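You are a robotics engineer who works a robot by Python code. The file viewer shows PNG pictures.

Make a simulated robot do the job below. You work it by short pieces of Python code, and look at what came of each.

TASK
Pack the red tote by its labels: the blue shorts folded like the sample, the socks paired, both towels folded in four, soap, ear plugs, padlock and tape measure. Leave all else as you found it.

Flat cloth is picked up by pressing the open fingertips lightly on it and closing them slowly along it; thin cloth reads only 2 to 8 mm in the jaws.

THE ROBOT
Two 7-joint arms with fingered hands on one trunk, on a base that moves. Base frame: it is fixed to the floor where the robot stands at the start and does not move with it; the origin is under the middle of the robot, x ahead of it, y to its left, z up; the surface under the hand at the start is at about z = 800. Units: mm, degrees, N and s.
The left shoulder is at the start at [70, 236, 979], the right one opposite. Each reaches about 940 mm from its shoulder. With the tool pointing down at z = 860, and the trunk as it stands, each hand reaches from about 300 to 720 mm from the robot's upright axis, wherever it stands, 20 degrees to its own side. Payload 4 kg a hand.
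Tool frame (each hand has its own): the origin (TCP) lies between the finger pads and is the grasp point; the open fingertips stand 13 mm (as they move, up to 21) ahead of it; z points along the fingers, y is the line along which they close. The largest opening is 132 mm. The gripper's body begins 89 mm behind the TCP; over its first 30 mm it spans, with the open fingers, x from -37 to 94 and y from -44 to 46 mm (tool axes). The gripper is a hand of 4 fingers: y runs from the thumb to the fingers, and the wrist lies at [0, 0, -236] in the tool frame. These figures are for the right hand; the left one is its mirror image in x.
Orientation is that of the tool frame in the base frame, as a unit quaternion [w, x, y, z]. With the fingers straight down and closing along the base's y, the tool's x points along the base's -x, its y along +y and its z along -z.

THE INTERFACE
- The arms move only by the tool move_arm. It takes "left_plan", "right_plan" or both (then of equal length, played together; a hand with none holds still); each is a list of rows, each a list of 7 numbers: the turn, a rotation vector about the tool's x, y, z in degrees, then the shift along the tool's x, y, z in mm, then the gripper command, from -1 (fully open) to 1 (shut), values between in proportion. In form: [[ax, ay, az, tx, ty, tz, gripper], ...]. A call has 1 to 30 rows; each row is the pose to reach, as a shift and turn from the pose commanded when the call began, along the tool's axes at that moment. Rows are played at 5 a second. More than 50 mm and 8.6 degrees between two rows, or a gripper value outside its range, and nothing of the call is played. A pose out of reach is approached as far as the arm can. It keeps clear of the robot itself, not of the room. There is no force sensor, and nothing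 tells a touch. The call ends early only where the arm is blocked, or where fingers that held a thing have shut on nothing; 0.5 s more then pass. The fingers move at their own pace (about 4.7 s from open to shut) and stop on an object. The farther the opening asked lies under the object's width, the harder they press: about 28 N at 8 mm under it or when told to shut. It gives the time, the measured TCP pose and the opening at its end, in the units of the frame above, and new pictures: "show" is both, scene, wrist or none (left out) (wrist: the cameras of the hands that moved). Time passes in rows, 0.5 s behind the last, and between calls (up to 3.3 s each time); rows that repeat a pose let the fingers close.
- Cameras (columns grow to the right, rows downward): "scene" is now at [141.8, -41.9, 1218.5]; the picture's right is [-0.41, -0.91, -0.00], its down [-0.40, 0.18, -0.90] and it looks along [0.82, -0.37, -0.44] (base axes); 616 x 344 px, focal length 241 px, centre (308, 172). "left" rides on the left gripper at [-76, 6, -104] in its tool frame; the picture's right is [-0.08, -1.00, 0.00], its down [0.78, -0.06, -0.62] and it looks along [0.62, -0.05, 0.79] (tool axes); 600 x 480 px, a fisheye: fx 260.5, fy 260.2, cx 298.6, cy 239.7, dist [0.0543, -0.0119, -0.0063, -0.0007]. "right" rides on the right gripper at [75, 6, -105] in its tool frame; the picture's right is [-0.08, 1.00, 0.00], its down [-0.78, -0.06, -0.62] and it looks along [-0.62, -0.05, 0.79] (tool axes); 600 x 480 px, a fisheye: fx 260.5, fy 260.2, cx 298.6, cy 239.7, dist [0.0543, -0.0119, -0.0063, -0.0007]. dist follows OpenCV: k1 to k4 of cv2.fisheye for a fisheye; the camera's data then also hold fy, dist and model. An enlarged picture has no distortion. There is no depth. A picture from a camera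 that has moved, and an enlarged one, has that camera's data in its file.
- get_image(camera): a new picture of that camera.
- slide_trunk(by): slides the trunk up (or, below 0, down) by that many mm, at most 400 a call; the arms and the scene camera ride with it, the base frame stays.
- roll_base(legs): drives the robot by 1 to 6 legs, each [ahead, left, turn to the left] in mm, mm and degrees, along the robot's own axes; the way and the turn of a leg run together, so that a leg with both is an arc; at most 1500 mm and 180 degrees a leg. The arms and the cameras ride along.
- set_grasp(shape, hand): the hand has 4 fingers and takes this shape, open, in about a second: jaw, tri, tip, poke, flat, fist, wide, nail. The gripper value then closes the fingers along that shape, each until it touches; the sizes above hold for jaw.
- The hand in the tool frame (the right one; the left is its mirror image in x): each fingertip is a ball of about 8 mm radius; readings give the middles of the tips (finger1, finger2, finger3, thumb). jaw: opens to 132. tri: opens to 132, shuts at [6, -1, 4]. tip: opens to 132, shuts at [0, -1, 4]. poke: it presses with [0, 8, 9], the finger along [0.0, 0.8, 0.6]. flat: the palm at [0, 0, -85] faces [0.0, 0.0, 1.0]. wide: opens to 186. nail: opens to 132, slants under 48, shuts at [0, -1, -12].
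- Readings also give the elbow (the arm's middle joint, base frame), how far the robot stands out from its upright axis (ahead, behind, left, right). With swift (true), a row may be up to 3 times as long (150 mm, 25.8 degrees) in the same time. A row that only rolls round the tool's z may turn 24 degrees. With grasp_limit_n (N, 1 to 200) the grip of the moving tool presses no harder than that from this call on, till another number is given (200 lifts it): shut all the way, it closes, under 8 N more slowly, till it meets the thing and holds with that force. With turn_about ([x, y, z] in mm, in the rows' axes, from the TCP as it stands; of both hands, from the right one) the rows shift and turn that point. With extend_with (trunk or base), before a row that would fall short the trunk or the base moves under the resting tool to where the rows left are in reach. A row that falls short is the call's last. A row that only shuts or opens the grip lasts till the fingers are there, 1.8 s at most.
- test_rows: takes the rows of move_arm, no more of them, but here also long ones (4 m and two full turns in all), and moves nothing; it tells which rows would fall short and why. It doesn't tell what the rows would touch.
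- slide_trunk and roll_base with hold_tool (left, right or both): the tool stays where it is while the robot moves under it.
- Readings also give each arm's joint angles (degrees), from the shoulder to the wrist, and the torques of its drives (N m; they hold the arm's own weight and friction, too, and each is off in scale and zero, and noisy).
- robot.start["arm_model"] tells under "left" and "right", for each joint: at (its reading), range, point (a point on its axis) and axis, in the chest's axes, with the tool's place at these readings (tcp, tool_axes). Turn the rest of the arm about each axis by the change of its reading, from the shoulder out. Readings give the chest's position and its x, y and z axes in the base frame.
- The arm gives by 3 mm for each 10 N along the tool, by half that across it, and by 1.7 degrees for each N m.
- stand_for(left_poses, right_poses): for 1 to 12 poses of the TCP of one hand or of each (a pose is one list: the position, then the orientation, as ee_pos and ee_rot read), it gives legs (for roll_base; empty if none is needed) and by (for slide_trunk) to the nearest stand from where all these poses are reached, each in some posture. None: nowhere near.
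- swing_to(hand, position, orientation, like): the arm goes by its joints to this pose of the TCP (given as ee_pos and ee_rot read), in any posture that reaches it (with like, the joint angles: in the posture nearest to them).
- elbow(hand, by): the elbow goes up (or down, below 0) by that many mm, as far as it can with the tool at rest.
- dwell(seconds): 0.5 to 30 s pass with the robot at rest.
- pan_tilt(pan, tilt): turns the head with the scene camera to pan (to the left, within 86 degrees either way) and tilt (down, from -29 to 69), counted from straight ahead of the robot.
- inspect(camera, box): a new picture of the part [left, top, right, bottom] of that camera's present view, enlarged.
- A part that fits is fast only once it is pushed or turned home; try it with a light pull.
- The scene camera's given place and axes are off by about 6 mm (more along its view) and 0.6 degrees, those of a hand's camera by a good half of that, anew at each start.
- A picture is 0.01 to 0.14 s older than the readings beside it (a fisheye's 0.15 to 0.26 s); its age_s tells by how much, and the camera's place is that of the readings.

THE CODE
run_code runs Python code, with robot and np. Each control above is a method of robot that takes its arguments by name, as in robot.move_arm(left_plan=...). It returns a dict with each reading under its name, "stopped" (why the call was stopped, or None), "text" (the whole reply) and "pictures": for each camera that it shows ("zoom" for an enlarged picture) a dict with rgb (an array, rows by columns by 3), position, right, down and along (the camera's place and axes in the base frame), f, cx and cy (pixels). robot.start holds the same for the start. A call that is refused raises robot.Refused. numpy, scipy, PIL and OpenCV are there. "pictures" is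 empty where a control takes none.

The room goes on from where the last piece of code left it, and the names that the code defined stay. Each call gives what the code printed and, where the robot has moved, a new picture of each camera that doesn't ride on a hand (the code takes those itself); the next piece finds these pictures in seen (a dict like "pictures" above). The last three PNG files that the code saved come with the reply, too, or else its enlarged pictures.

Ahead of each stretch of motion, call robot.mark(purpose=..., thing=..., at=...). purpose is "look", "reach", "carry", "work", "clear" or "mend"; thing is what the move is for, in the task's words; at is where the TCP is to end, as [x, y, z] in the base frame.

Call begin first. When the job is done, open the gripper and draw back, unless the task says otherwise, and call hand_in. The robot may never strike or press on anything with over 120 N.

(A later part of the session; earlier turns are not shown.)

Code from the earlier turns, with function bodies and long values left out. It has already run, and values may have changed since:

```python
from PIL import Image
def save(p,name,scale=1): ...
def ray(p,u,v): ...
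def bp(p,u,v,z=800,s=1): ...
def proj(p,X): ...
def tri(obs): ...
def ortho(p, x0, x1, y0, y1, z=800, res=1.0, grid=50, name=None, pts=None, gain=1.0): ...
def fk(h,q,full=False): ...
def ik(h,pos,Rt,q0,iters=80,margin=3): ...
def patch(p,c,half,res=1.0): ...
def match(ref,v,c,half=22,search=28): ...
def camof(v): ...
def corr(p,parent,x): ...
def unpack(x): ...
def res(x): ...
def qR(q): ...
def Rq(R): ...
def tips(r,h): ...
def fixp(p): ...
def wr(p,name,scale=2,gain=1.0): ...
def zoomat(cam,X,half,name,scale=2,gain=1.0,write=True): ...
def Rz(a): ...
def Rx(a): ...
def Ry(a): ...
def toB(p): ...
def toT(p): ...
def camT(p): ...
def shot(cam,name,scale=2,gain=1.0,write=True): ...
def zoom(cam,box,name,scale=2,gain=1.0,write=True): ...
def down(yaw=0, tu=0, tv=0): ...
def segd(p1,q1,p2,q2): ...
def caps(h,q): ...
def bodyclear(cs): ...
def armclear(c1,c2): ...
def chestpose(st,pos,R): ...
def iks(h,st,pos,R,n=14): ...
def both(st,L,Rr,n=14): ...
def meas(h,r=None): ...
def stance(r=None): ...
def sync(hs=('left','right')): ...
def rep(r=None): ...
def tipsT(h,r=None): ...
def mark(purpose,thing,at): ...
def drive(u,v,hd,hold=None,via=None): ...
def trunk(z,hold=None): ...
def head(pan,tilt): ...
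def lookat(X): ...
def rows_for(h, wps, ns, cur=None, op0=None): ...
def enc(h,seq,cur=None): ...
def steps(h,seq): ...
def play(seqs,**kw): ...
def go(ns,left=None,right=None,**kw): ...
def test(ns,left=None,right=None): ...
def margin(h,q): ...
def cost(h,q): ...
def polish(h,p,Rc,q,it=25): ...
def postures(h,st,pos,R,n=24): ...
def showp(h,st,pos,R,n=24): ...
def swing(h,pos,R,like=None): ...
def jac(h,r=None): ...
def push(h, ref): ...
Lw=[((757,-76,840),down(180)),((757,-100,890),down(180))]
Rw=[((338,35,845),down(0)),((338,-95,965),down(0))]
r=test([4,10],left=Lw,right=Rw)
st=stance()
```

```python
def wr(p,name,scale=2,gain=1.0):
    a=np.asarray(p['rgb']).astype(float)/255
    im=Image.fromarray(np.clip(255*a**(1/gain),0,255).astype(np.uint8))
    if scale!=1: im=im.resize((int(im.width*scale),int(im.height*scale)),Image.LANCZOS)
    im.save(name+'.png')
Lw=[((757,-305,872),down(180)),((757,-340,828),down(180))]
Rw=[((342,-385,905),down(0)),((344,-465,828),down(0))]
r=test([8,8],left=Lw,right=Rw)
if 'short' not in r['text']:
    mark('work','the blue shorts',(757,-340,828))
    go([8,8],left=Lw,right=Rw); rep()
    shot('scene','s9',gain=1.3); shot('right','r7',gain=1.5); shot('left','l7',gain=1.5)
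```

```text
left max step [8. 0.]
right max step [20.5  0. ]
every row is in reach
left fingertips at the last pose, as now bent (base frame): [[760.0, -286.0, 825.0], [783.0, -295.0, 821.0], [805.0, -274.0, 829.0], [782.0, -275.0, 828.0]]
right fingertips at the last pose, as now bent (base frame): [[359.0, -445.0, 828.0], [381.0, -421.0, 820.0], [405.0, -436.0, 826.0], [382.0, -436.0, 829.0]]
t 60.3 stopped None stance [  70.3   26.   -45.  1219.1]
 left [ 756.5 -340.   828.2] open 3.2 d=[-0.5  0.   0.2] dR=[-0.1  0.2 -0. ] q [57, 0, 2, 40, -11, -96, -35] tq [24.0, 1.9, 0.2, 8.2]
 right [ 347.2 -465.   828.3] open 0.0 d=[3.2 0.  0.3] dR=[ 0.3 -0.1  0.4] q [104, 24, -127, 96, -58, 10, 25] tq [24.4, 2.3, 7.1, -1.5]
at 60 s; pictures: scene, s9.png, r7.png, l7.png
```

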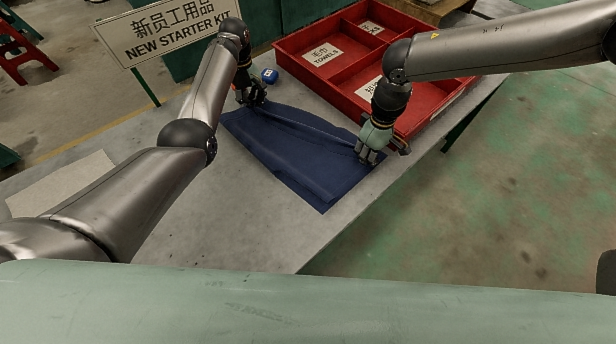

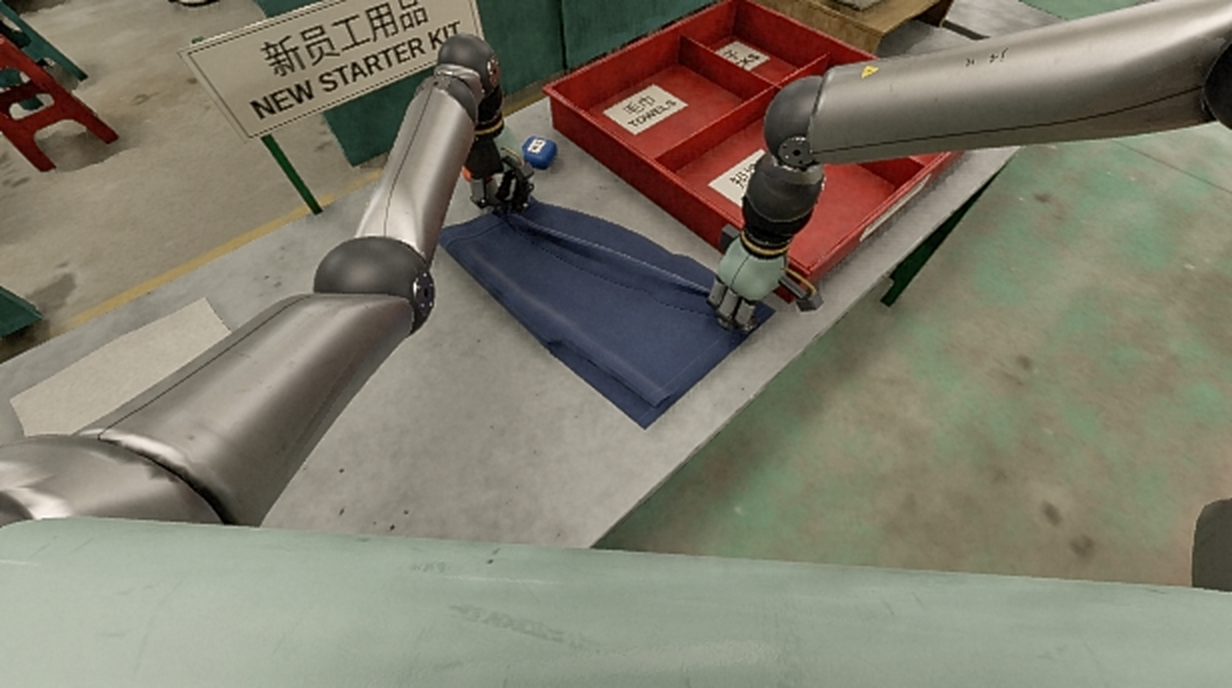

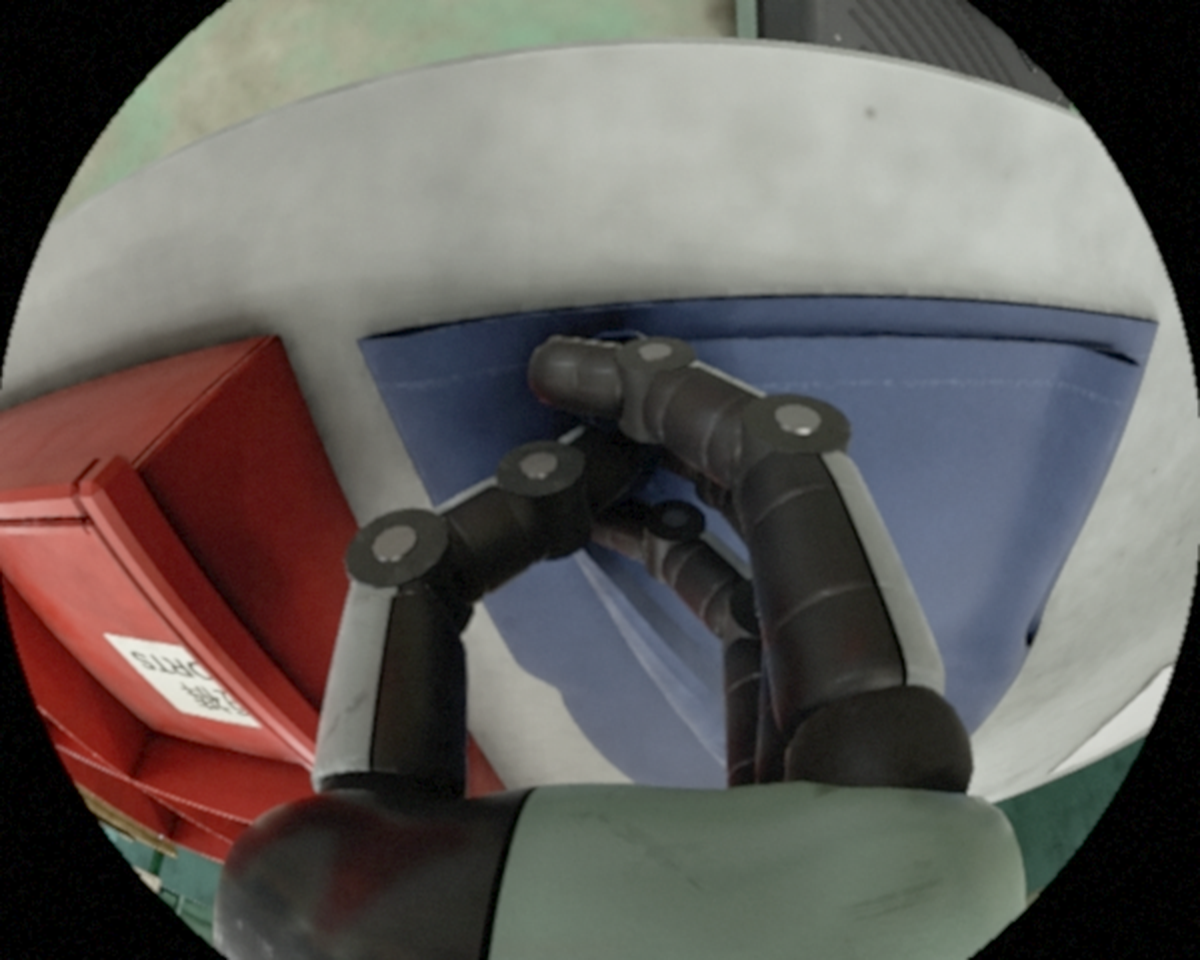

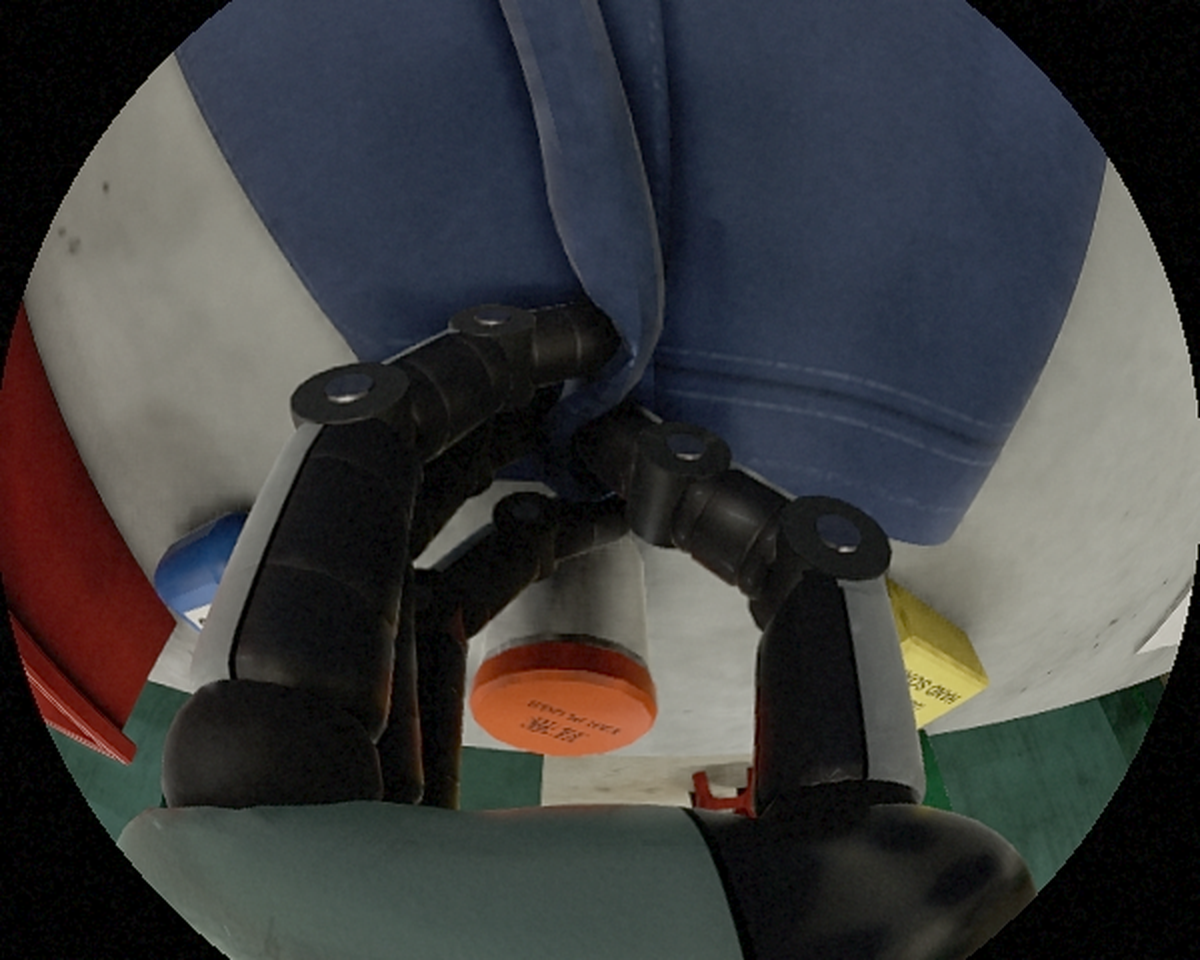

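```python
go(3,left=[((753,-343,826),down(180))],right=[((333,-467,826),down(0))])
mark('clear','the blue shorts',(750,-345,900))
go([8,8],left=[((753,-345,830),down(180),48),((745,-345,905),down(180),60)],right=[((333,-468,830),down(0),48),((333,-468,925),down(0),60)]); rep()
shot('scene','s10',gain=1.3); shot('right','r8',gain=1.5); shot('left','l8',gain=1.5)
```

```text
t 68.0 stopped None stance [  70.3   26.   -45.  1219.3]
 left [ 746.3 -343.9  905. ] open 59.2 d=[ 1.3  1.1 -0. ] dR=[-0.1  0.1 -0.3] q [59, -2, 3, 49, -11, -108, -35] tq [25.0, -0.2, 0.4, 7.7]
 right [ 335.  -468.8  923.9] open 59.2 d=[ 2.  -0.8 -1.1] dR=[ 0.2 -0.   0.2] q [115, 28, -123, 102, -65, 17, 26] tq [23.9, 0.1, 10.1, -2.5]
at 68 s; pictures: scene, s10.png, r8.png, l8.png
```

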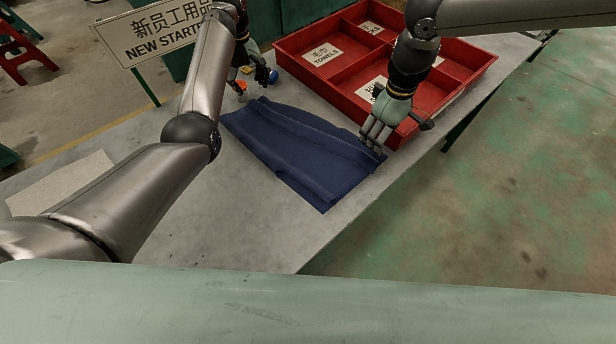

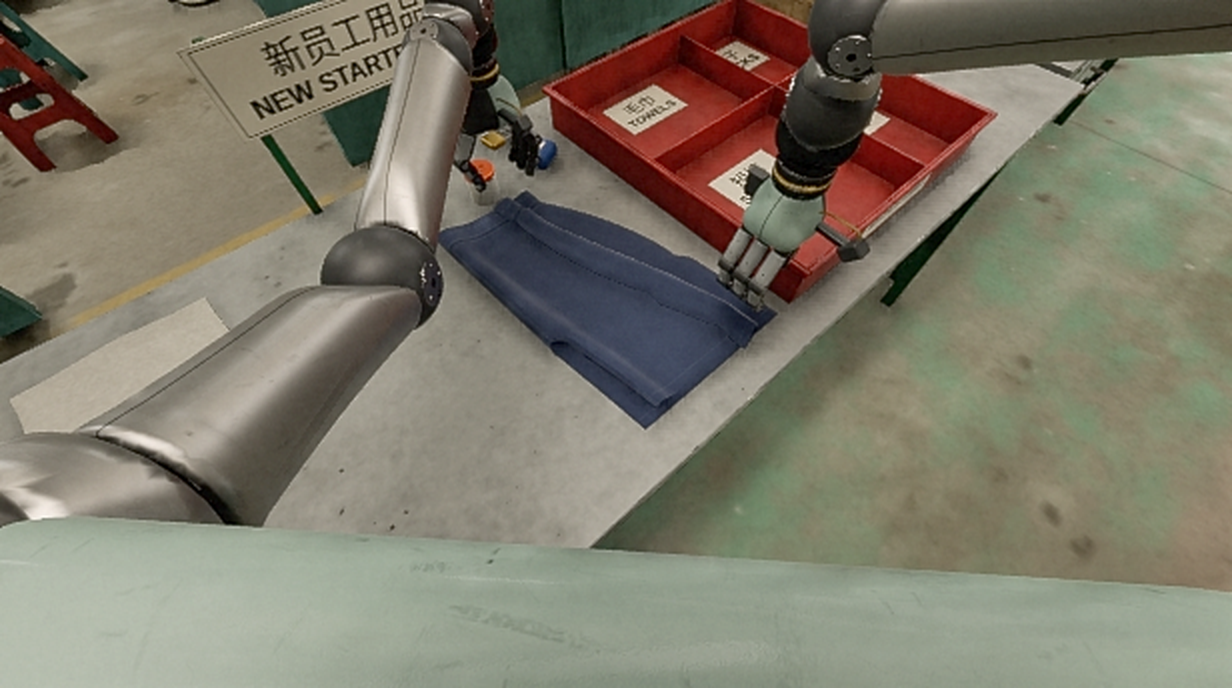

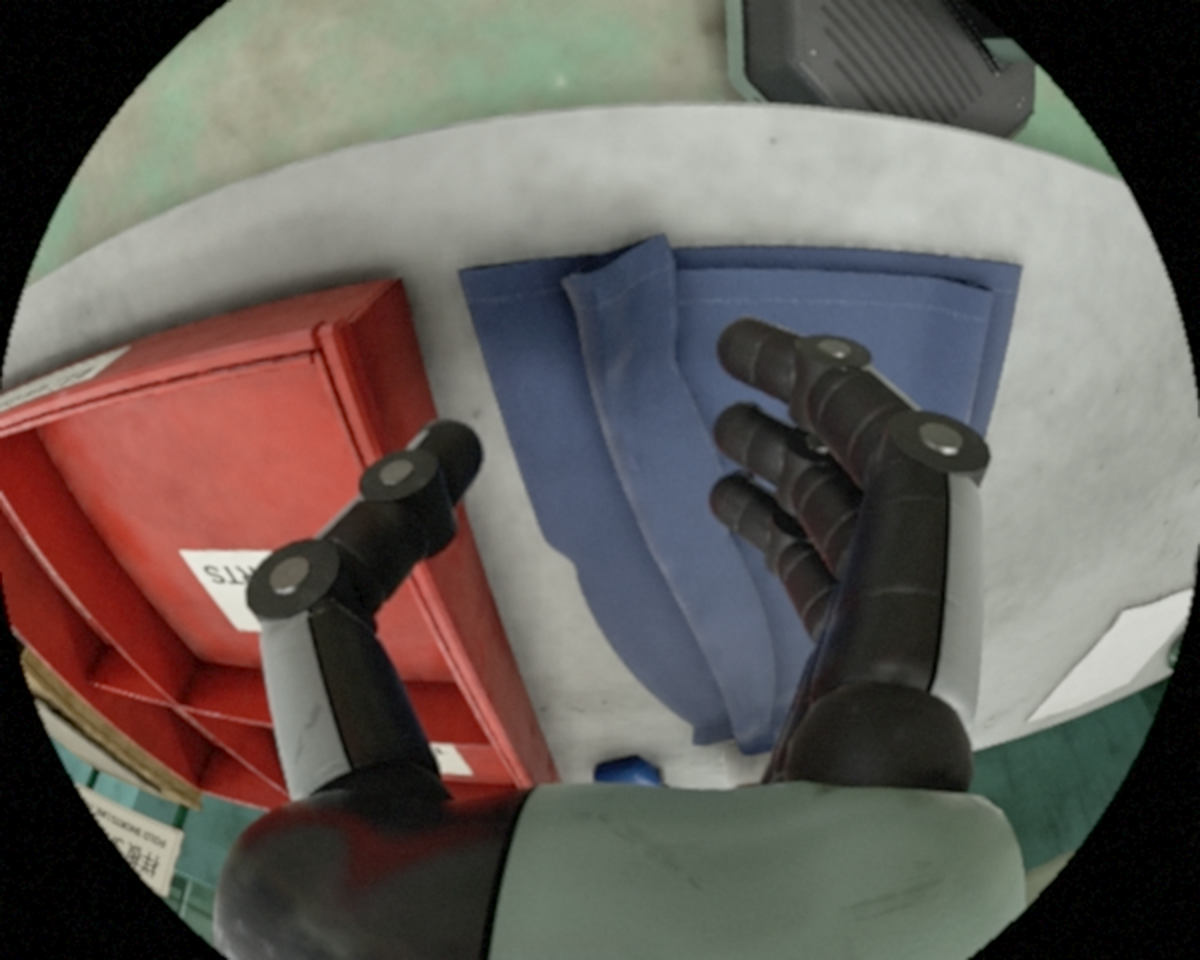

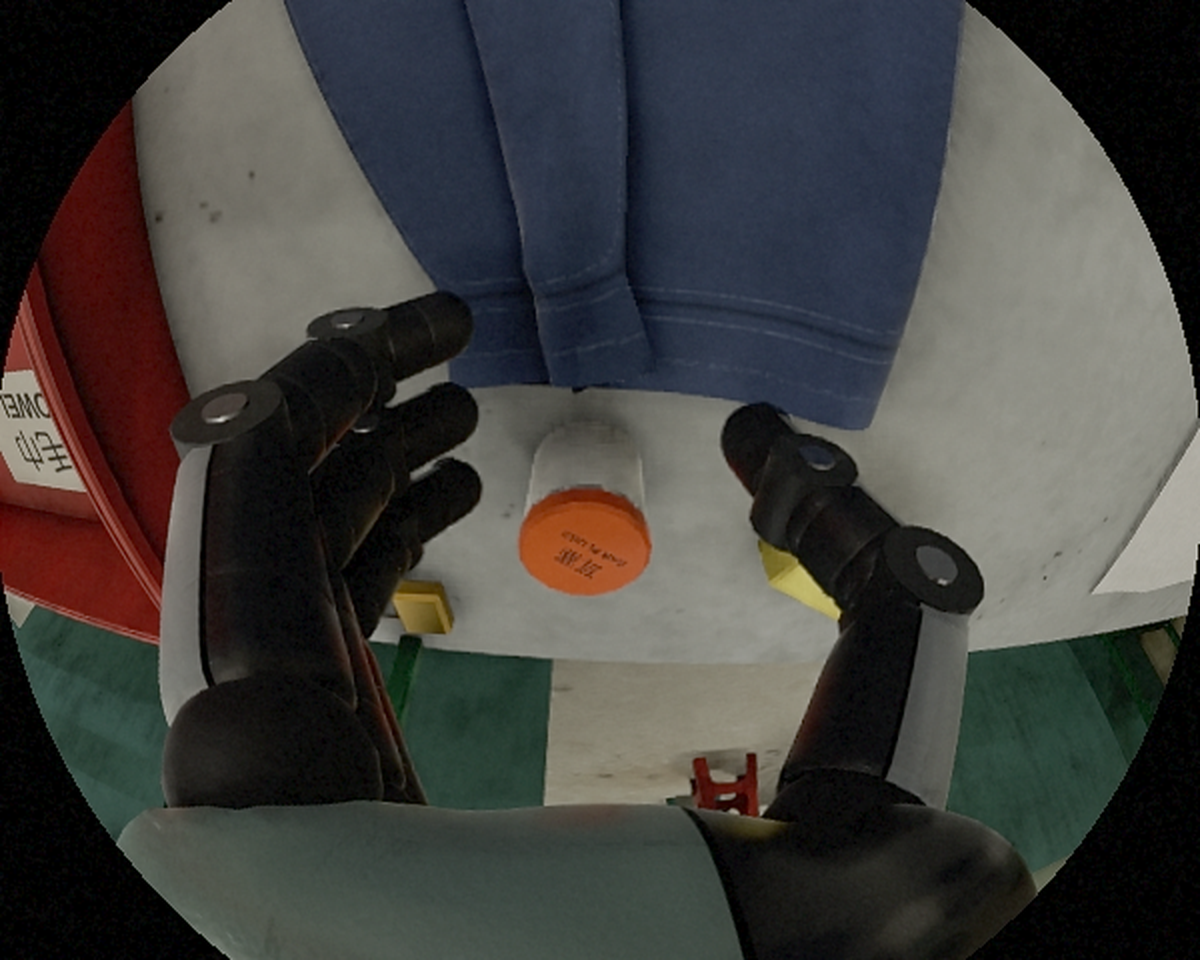

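```python
zoomat('scene',(540,-370,810),300,'za',gain=1.6)
ortho('za',270,870,-600,-150,z=810,res=0.6,name='oa',gain=1.8)
ortho('r8',270,870,-600,-150,z=810,res=0.6,name='ob',gain=1.3)
print(bp('l8',652,368,815,2),bp('l8',553,383,815,2),bp('l8',626,270,815,2),bp('l8',526,270,815,2),bp('l8',451,383,810,2))
print(tri([('r8',664,235,2),('s10',744,348,2)]))
```

```text
[ 771.9 -320.   815. ] [ 782.2 -359.5  815. ] [ 732.6 -334.8  815. ] [ 735.3 -371.4  815. ] [ 787.8 -403.9  810. ]
(array([ 304.6, -441.1,  808.5]), [0.2, 0.2])
at 68 s; pictures: za.png, oa.png, ob.png
```

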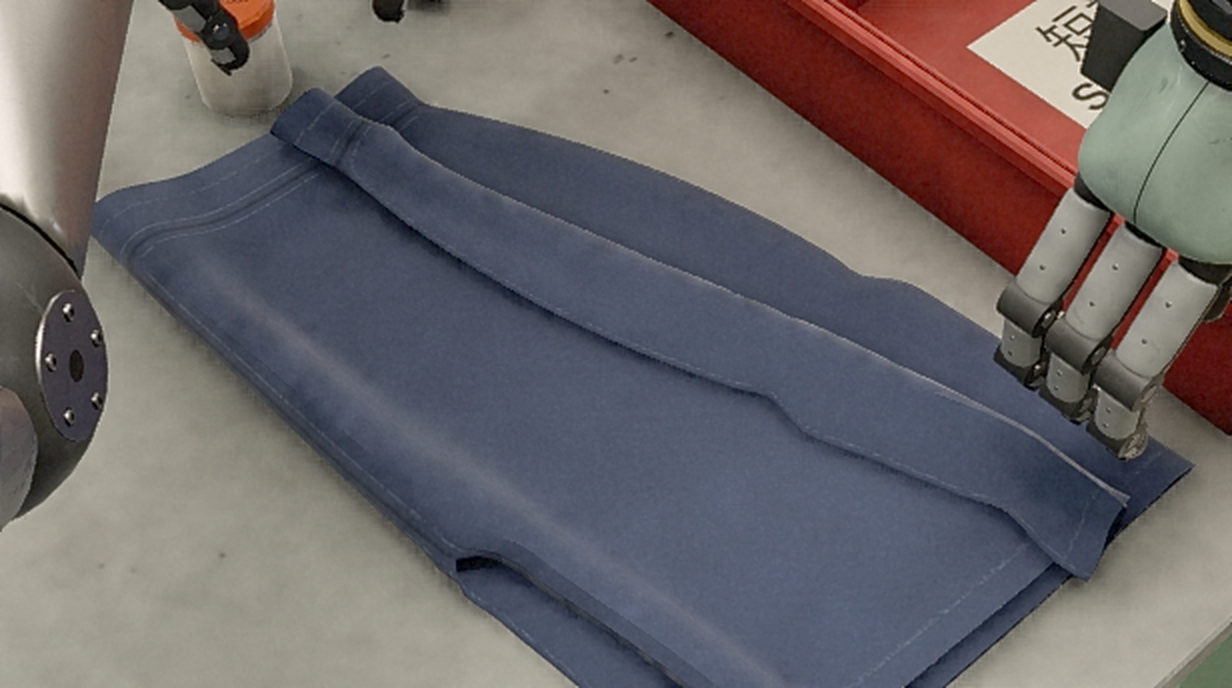

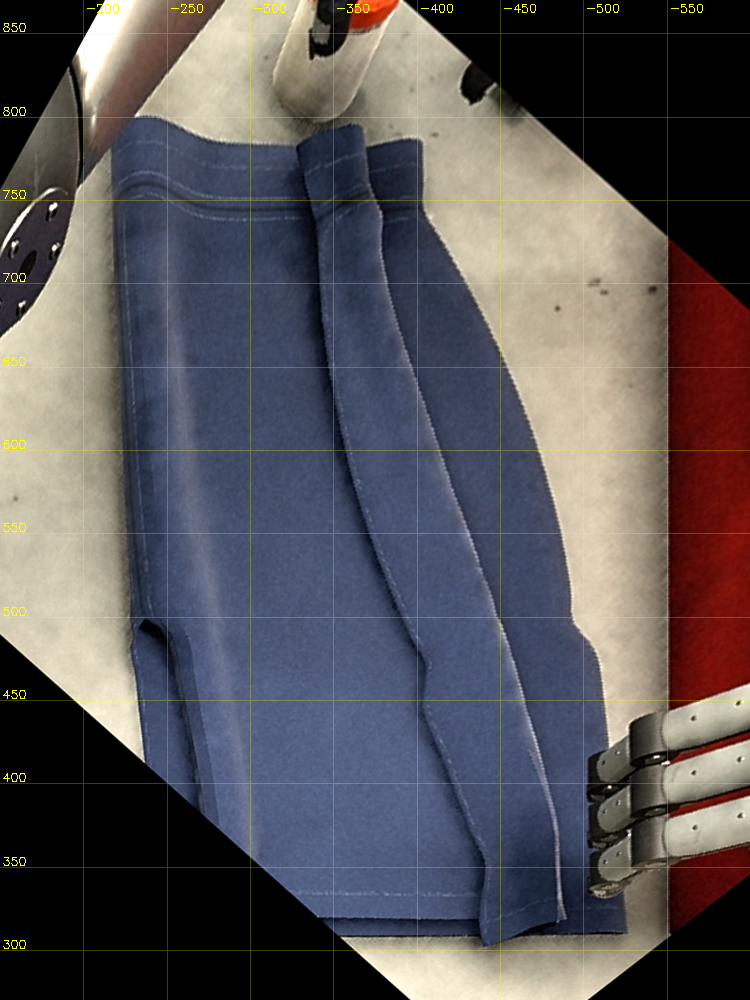

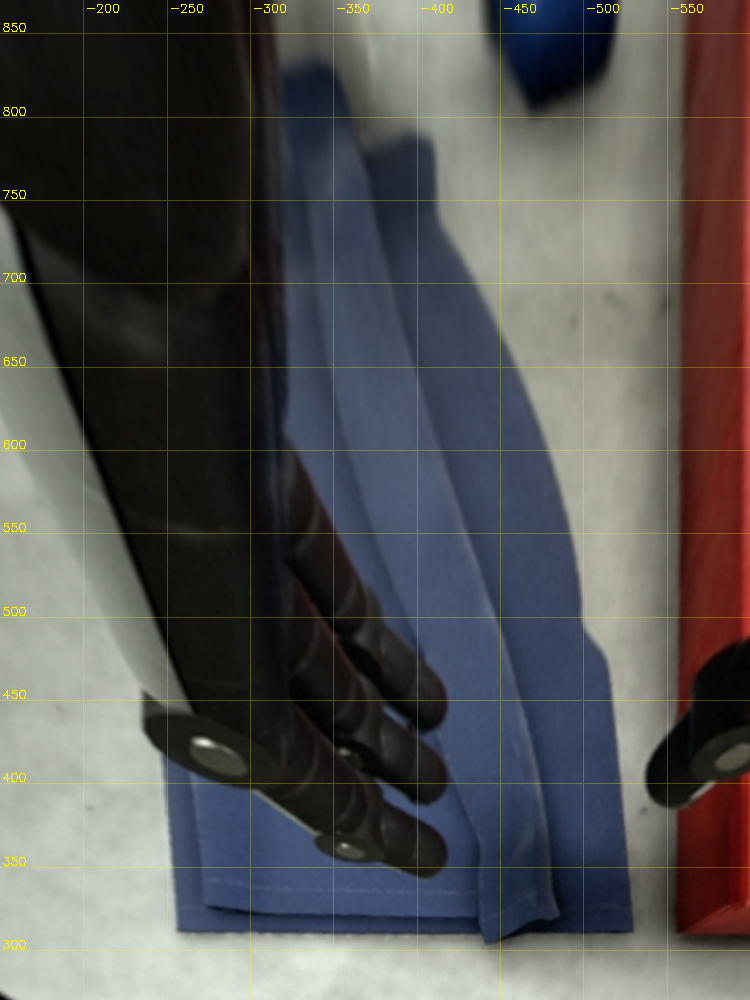

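```python
def tiploc(which,o): return np.array([0,o/2+8.2,5.2]) if which=='f' else np.array([0,-(o/2+9),3.2])
def bytip(X,R,which,o):
    # X: lowest point of that fingertip
    return np.array(X,float)+[0,0,8]-R@tiploc(which,o)
RLb=down(180,tv=-20); RRb=down(12,tv=-25)
Lw=[(bytip((675,-318,850),RLb,'t',60),RLb,60),(bytip((675,-320,807),RLb,'t',60),RLb,60)]
Rw=[(bytip((410,-390,850),RRb,'f',30),RRb,30),(bytip((410,-393,806),RRb,'f',30),RRb,30)]
r=test([8,5,8],left=Lw+[(bytip((675,-410,809),RLb,'t',60),RLb,60)],right=Rw+[(bytip((410,-478,809),RRb,'f',30),RRb,30)])
if 'short' not in r['text']:
    mark('mend','the blue shorts',Lw[-1][0])
    go([8,6],left=Lw,right=Rw); rep()
    for h in('left','right'): print(h,tipsT(h)-[0,0,8])
    shot('scene','s11',gain=1.3); shot('right','r9',gain=1.5); shot('left','l9',gain=1.5)
```

```text
left max step [17.5  4. ]
right max step [20.9  5.5]
every row is in reach
left fingertips at the last pose, as now bent (base frame): [[689.0, -430.0, 842.0], [712.0, -427.0, 841.0], [735.0, -426.0, 842.0], [706.0, -355.0, 817.0]]
right fingertips at the last pose, as now bent (base frame): [[423.0, -438.0, 813.0], [445.0, -432.0, 811.0], [467.0, -426.0, 809.0], [466.0, -497.0, 844.0]]
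t 72.0 stopped None stance [  70.3   26.   -45.  1220.1]
 left [ 675.6 -354.4  831.5] open 59.6 d=[0.6 1.2 0.2] dR=[-0.2  0.   0.2] q [35, -12, 14, 78, -14, -98, -39] tq [18.7, -1.8, -2.1, 6.4]
 right [ 416.9 -410.9  827.9] open 29.6 d=[ 2.1  0.5 -0.4] dR=[ 0.4 -0.2  0.2] q [104, -3, -129, 92, -69, -4, 36] tq [24.2, 2.8, 7.7, -2.2]
left [[ 652.7 -392.1  831.6]
 [ 675.4 -390.5  831.9]
 [ 698.9 -391.6  831.7]
 [ 675.1 -318.7  807.7]]
right [[ 389.  -395.7  807.4]
 [ 412.5 -392.7  807.1]
 [ 434.4 -388.4  804. ]
 [ 422.3 -434.2  826.4]]
at 72 s; pictures: scene, s11.png, r9.png, l9.png
```

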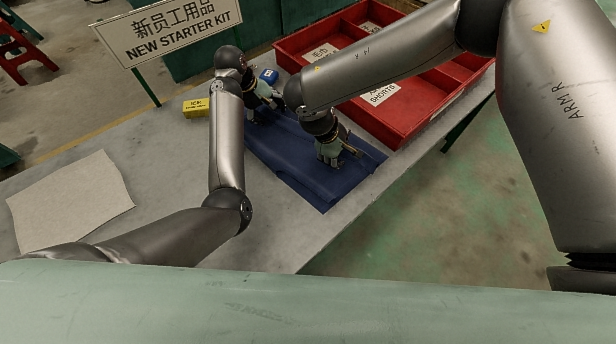

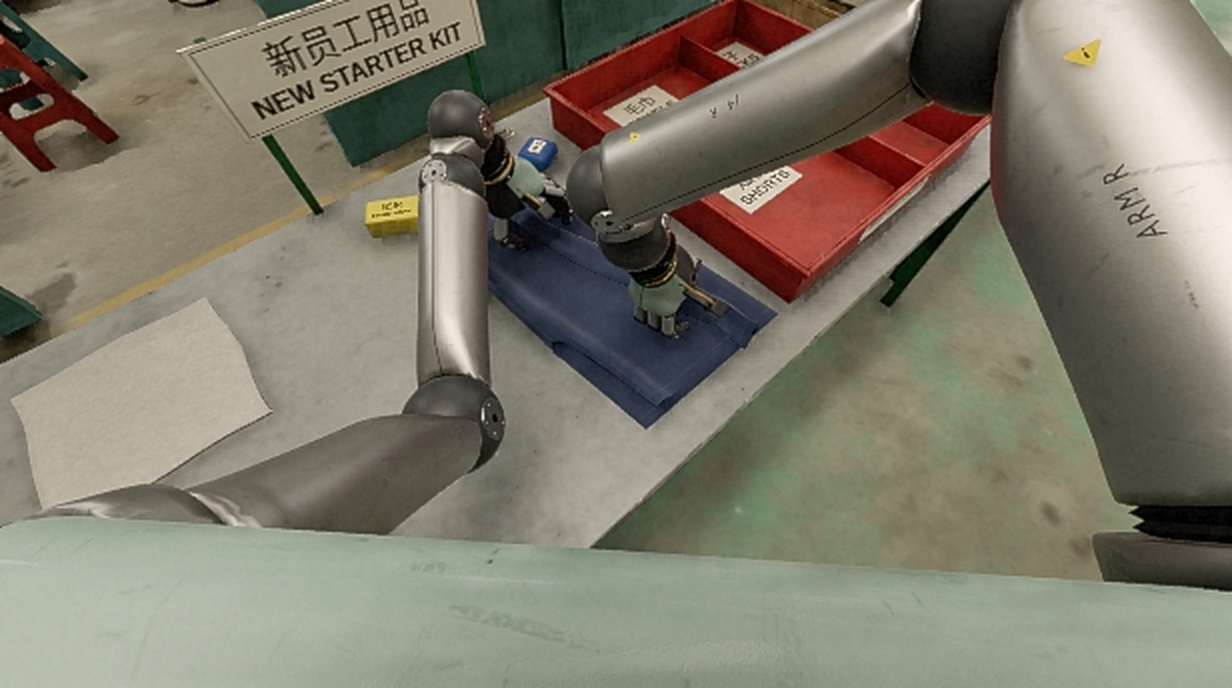

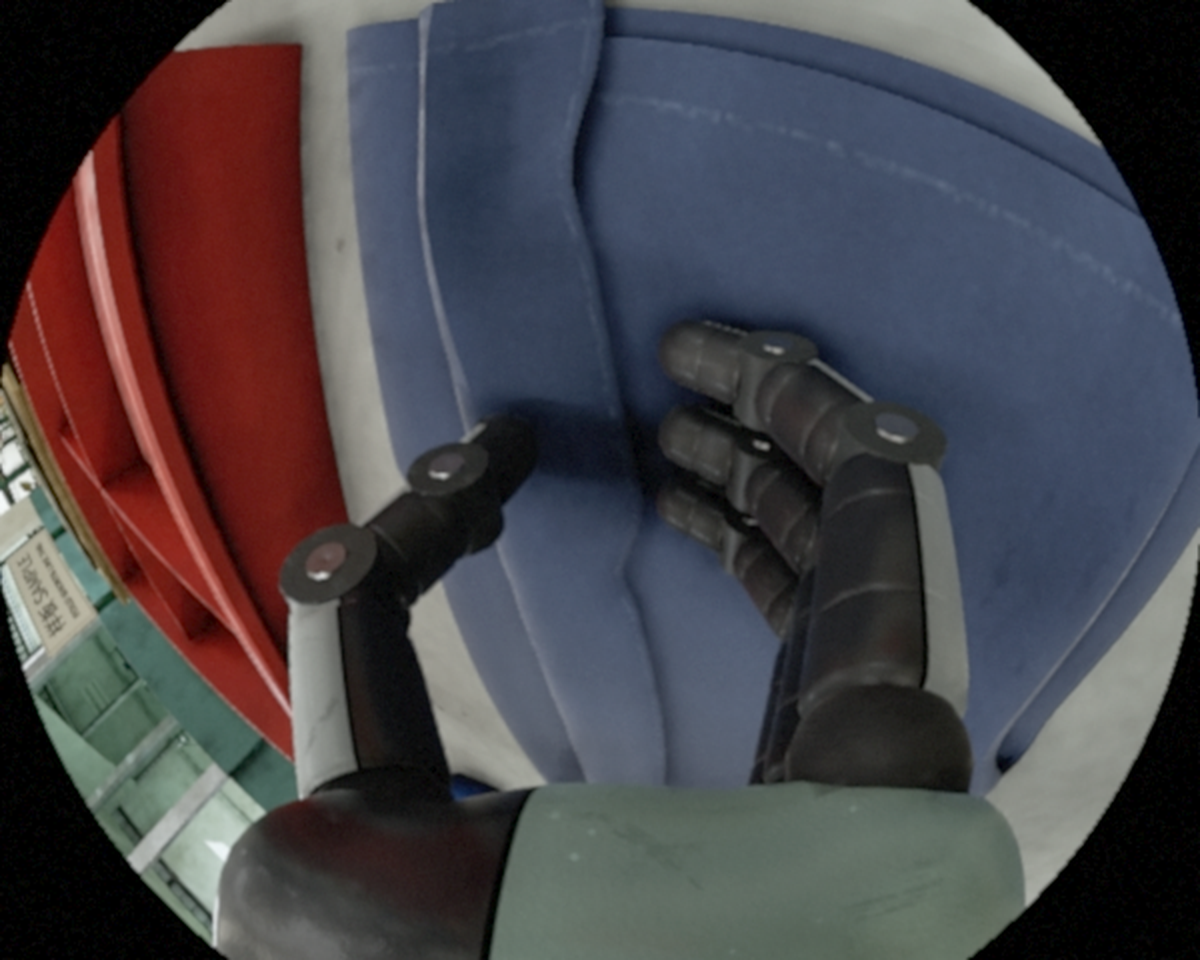

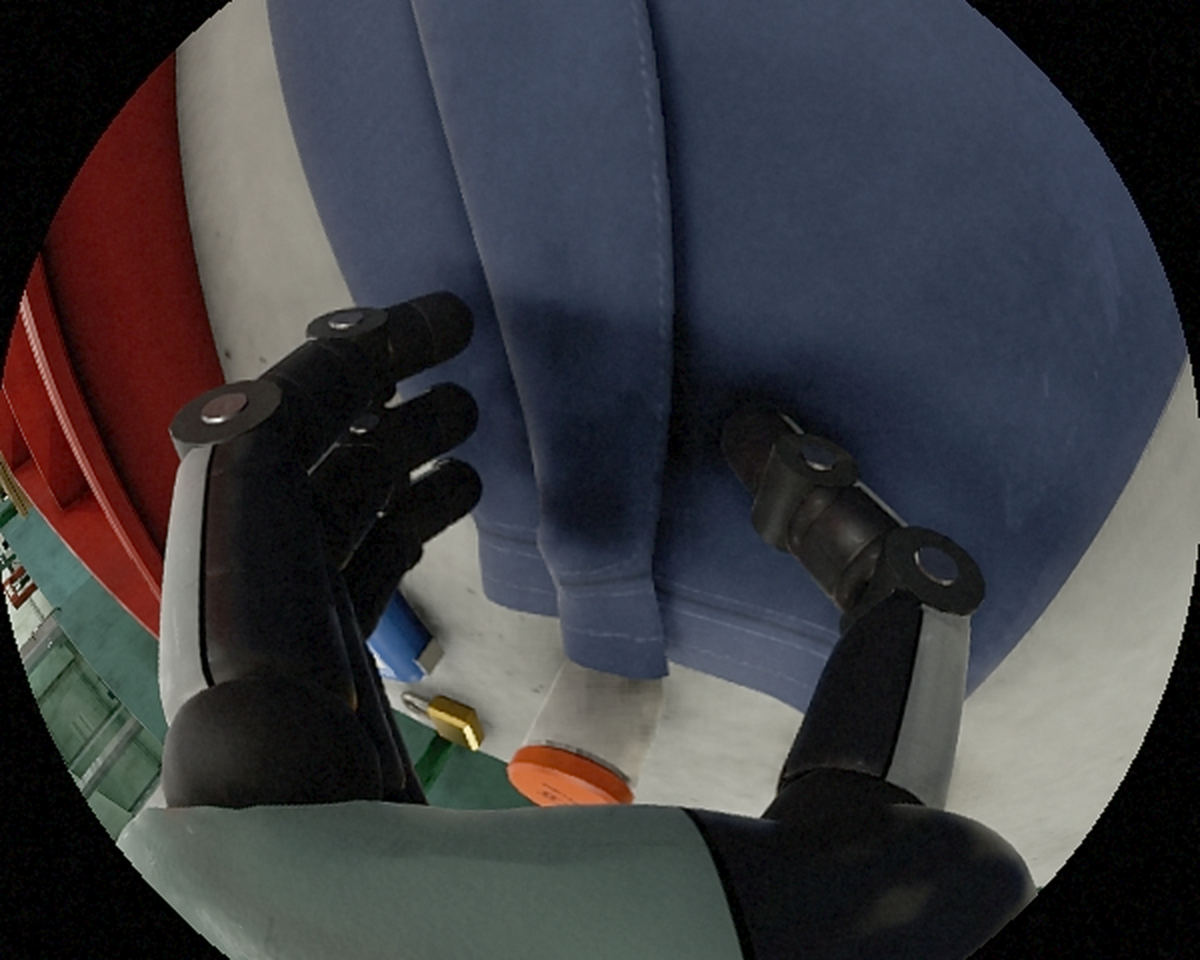

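```python
go(10,left=[(bytip((680,-378,807),RLb,'t',60),RLb,60)],right=[(bytip((412,-448,806.5),RRb,'f',30),RRb,30)]); rep()
shot('scene','s11',gain=1.3); shot('right','r9',gain=1.5); shot('left','l9',gain=1.5)
```

```text
t 74.5 stopped None stance [  70.3   26.   -45.  1219.7]
 left [ 681.4 -412.6  831.6] open 59.4 d=[1.4 0.9 0.3] dR=[0.1 0.  0.2] q [43, -11, 10, 63, -11, -91, -36] tq [20.2, -3.2, -1.5, 6.4]
 right [ 419.4 -465.7  828.3] open 29.8 d=[ 2.5  0.6 -0.5] dR=[ 0.4 -0.2  0.2] q [103, 2, -129, 88, -68, -5, 28] tq [25.5, 2.5, 8.2, -2.4]
at 75 s; pictures: scene, s11.png, r9.png, l9.png
```

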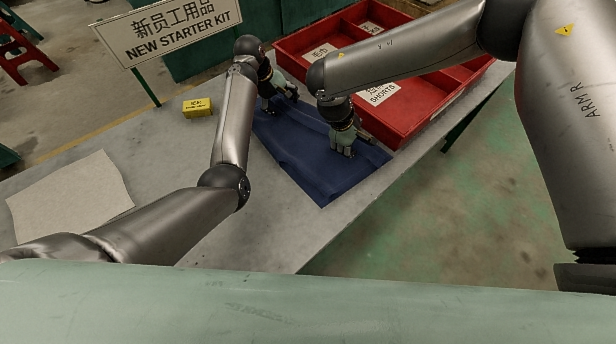

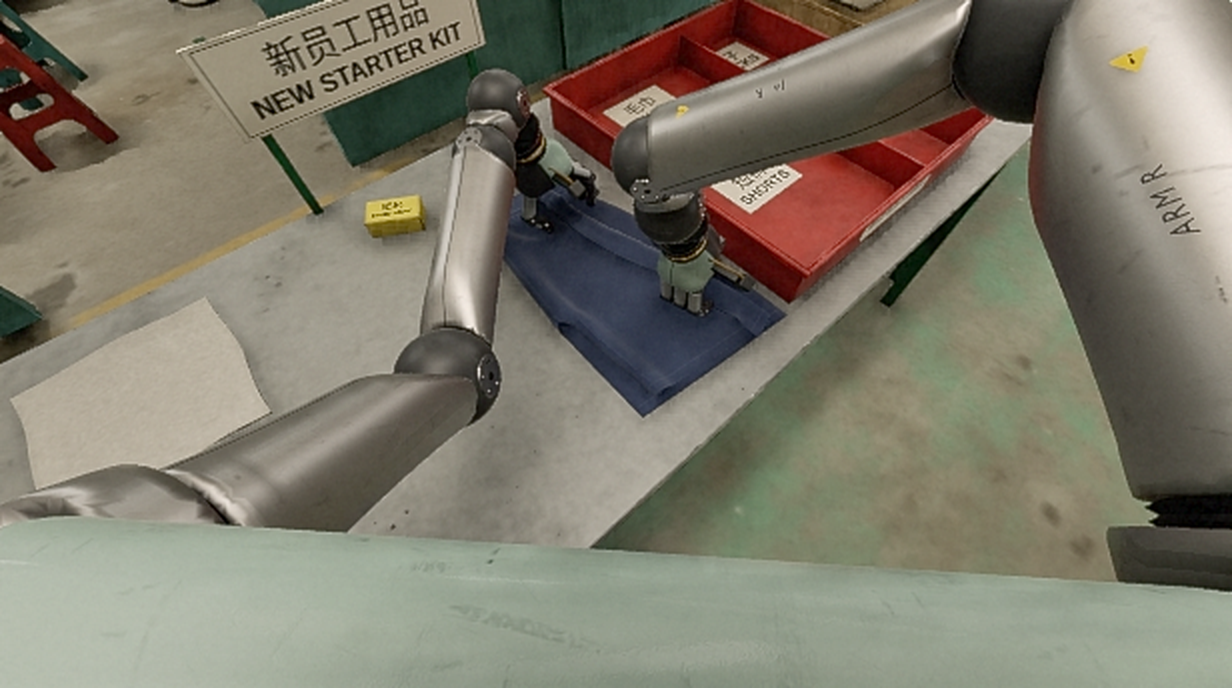

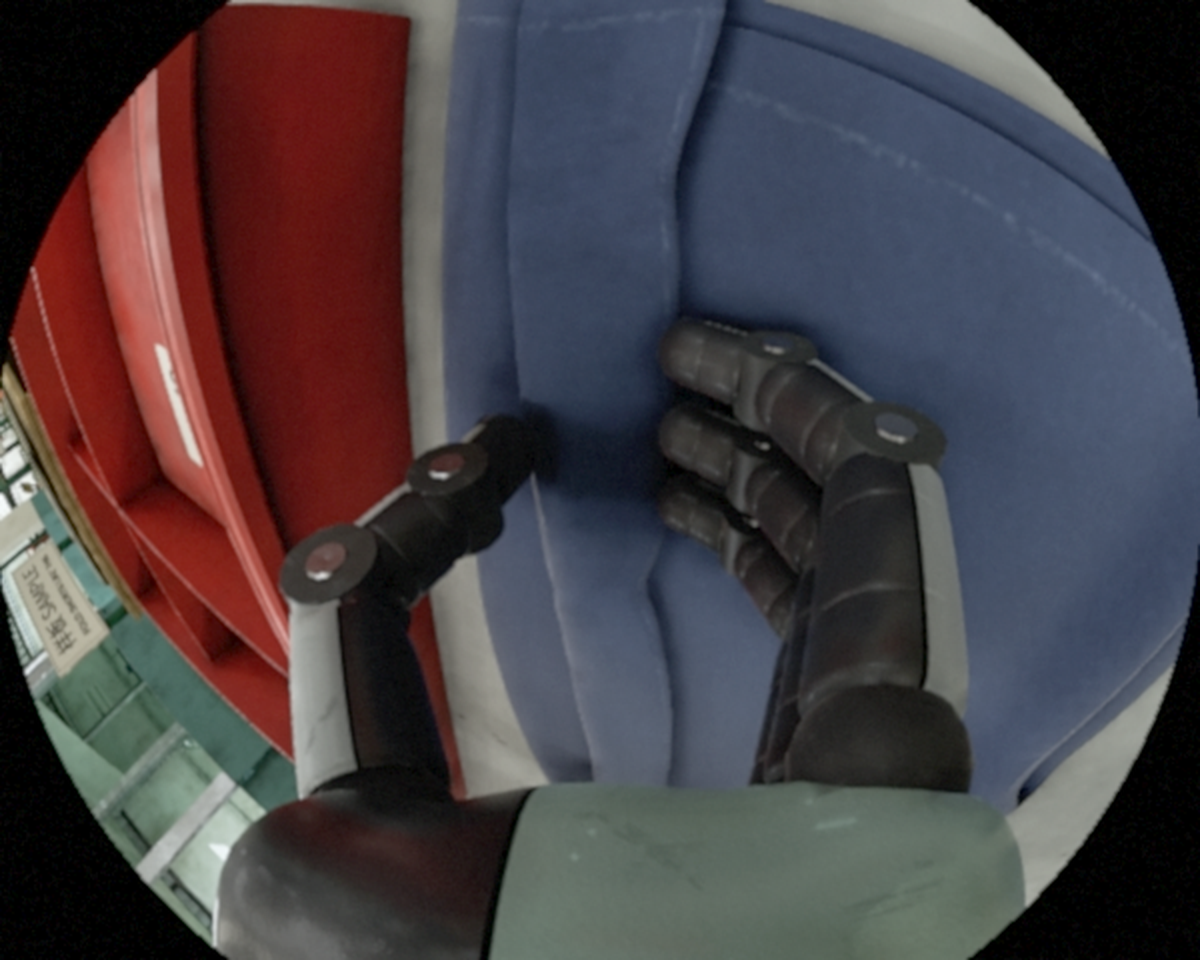

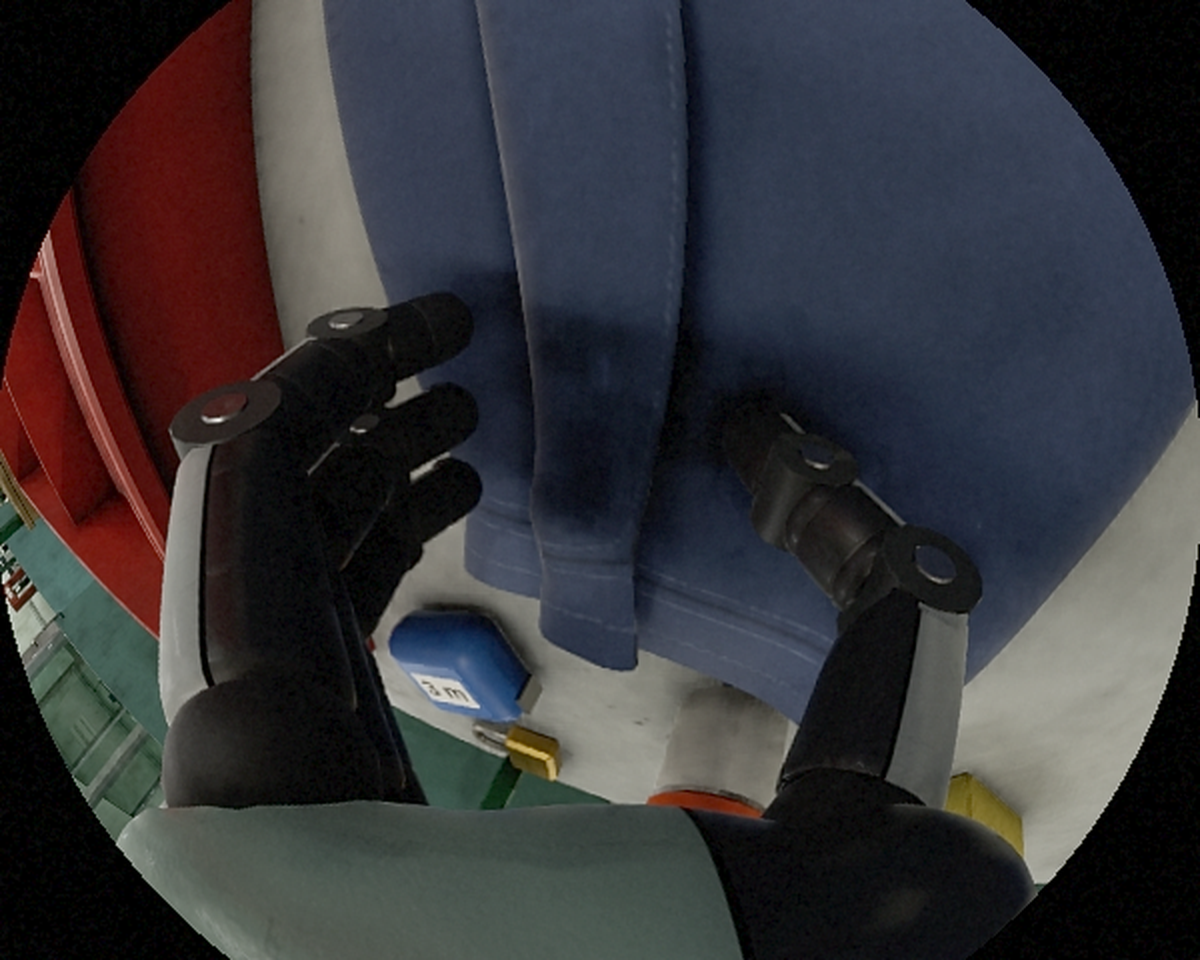

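```python
zoomat('scene',(320,-480,810),70,'za',gain=2.0)
shot('scene','s11',write=False)
ortho('s11',250,900,-620,-150,z=808,res=0.7,name='oa',gain=1.8)
zoomat('left',(760,-410,815),50,'zb',gain=2.0)
print(tipsT('left'),tipsT('right'))
```

```text
[[ 658.5 -450.4  839.5]
 [ 681.2 -448.8  839.8]
 [ 704.7 -449.8  839.7]
 [ 681.2 -377.4  814.1]] [[ 391.4 -450.5  815.8]
 [ 414.9 -447.6  815.5]
 [ 436.8 -443.3  812.4]
 [ 424.7 -489.   834.8]]
at 75 s; pictures: za.png, oa.png, zb.png
```

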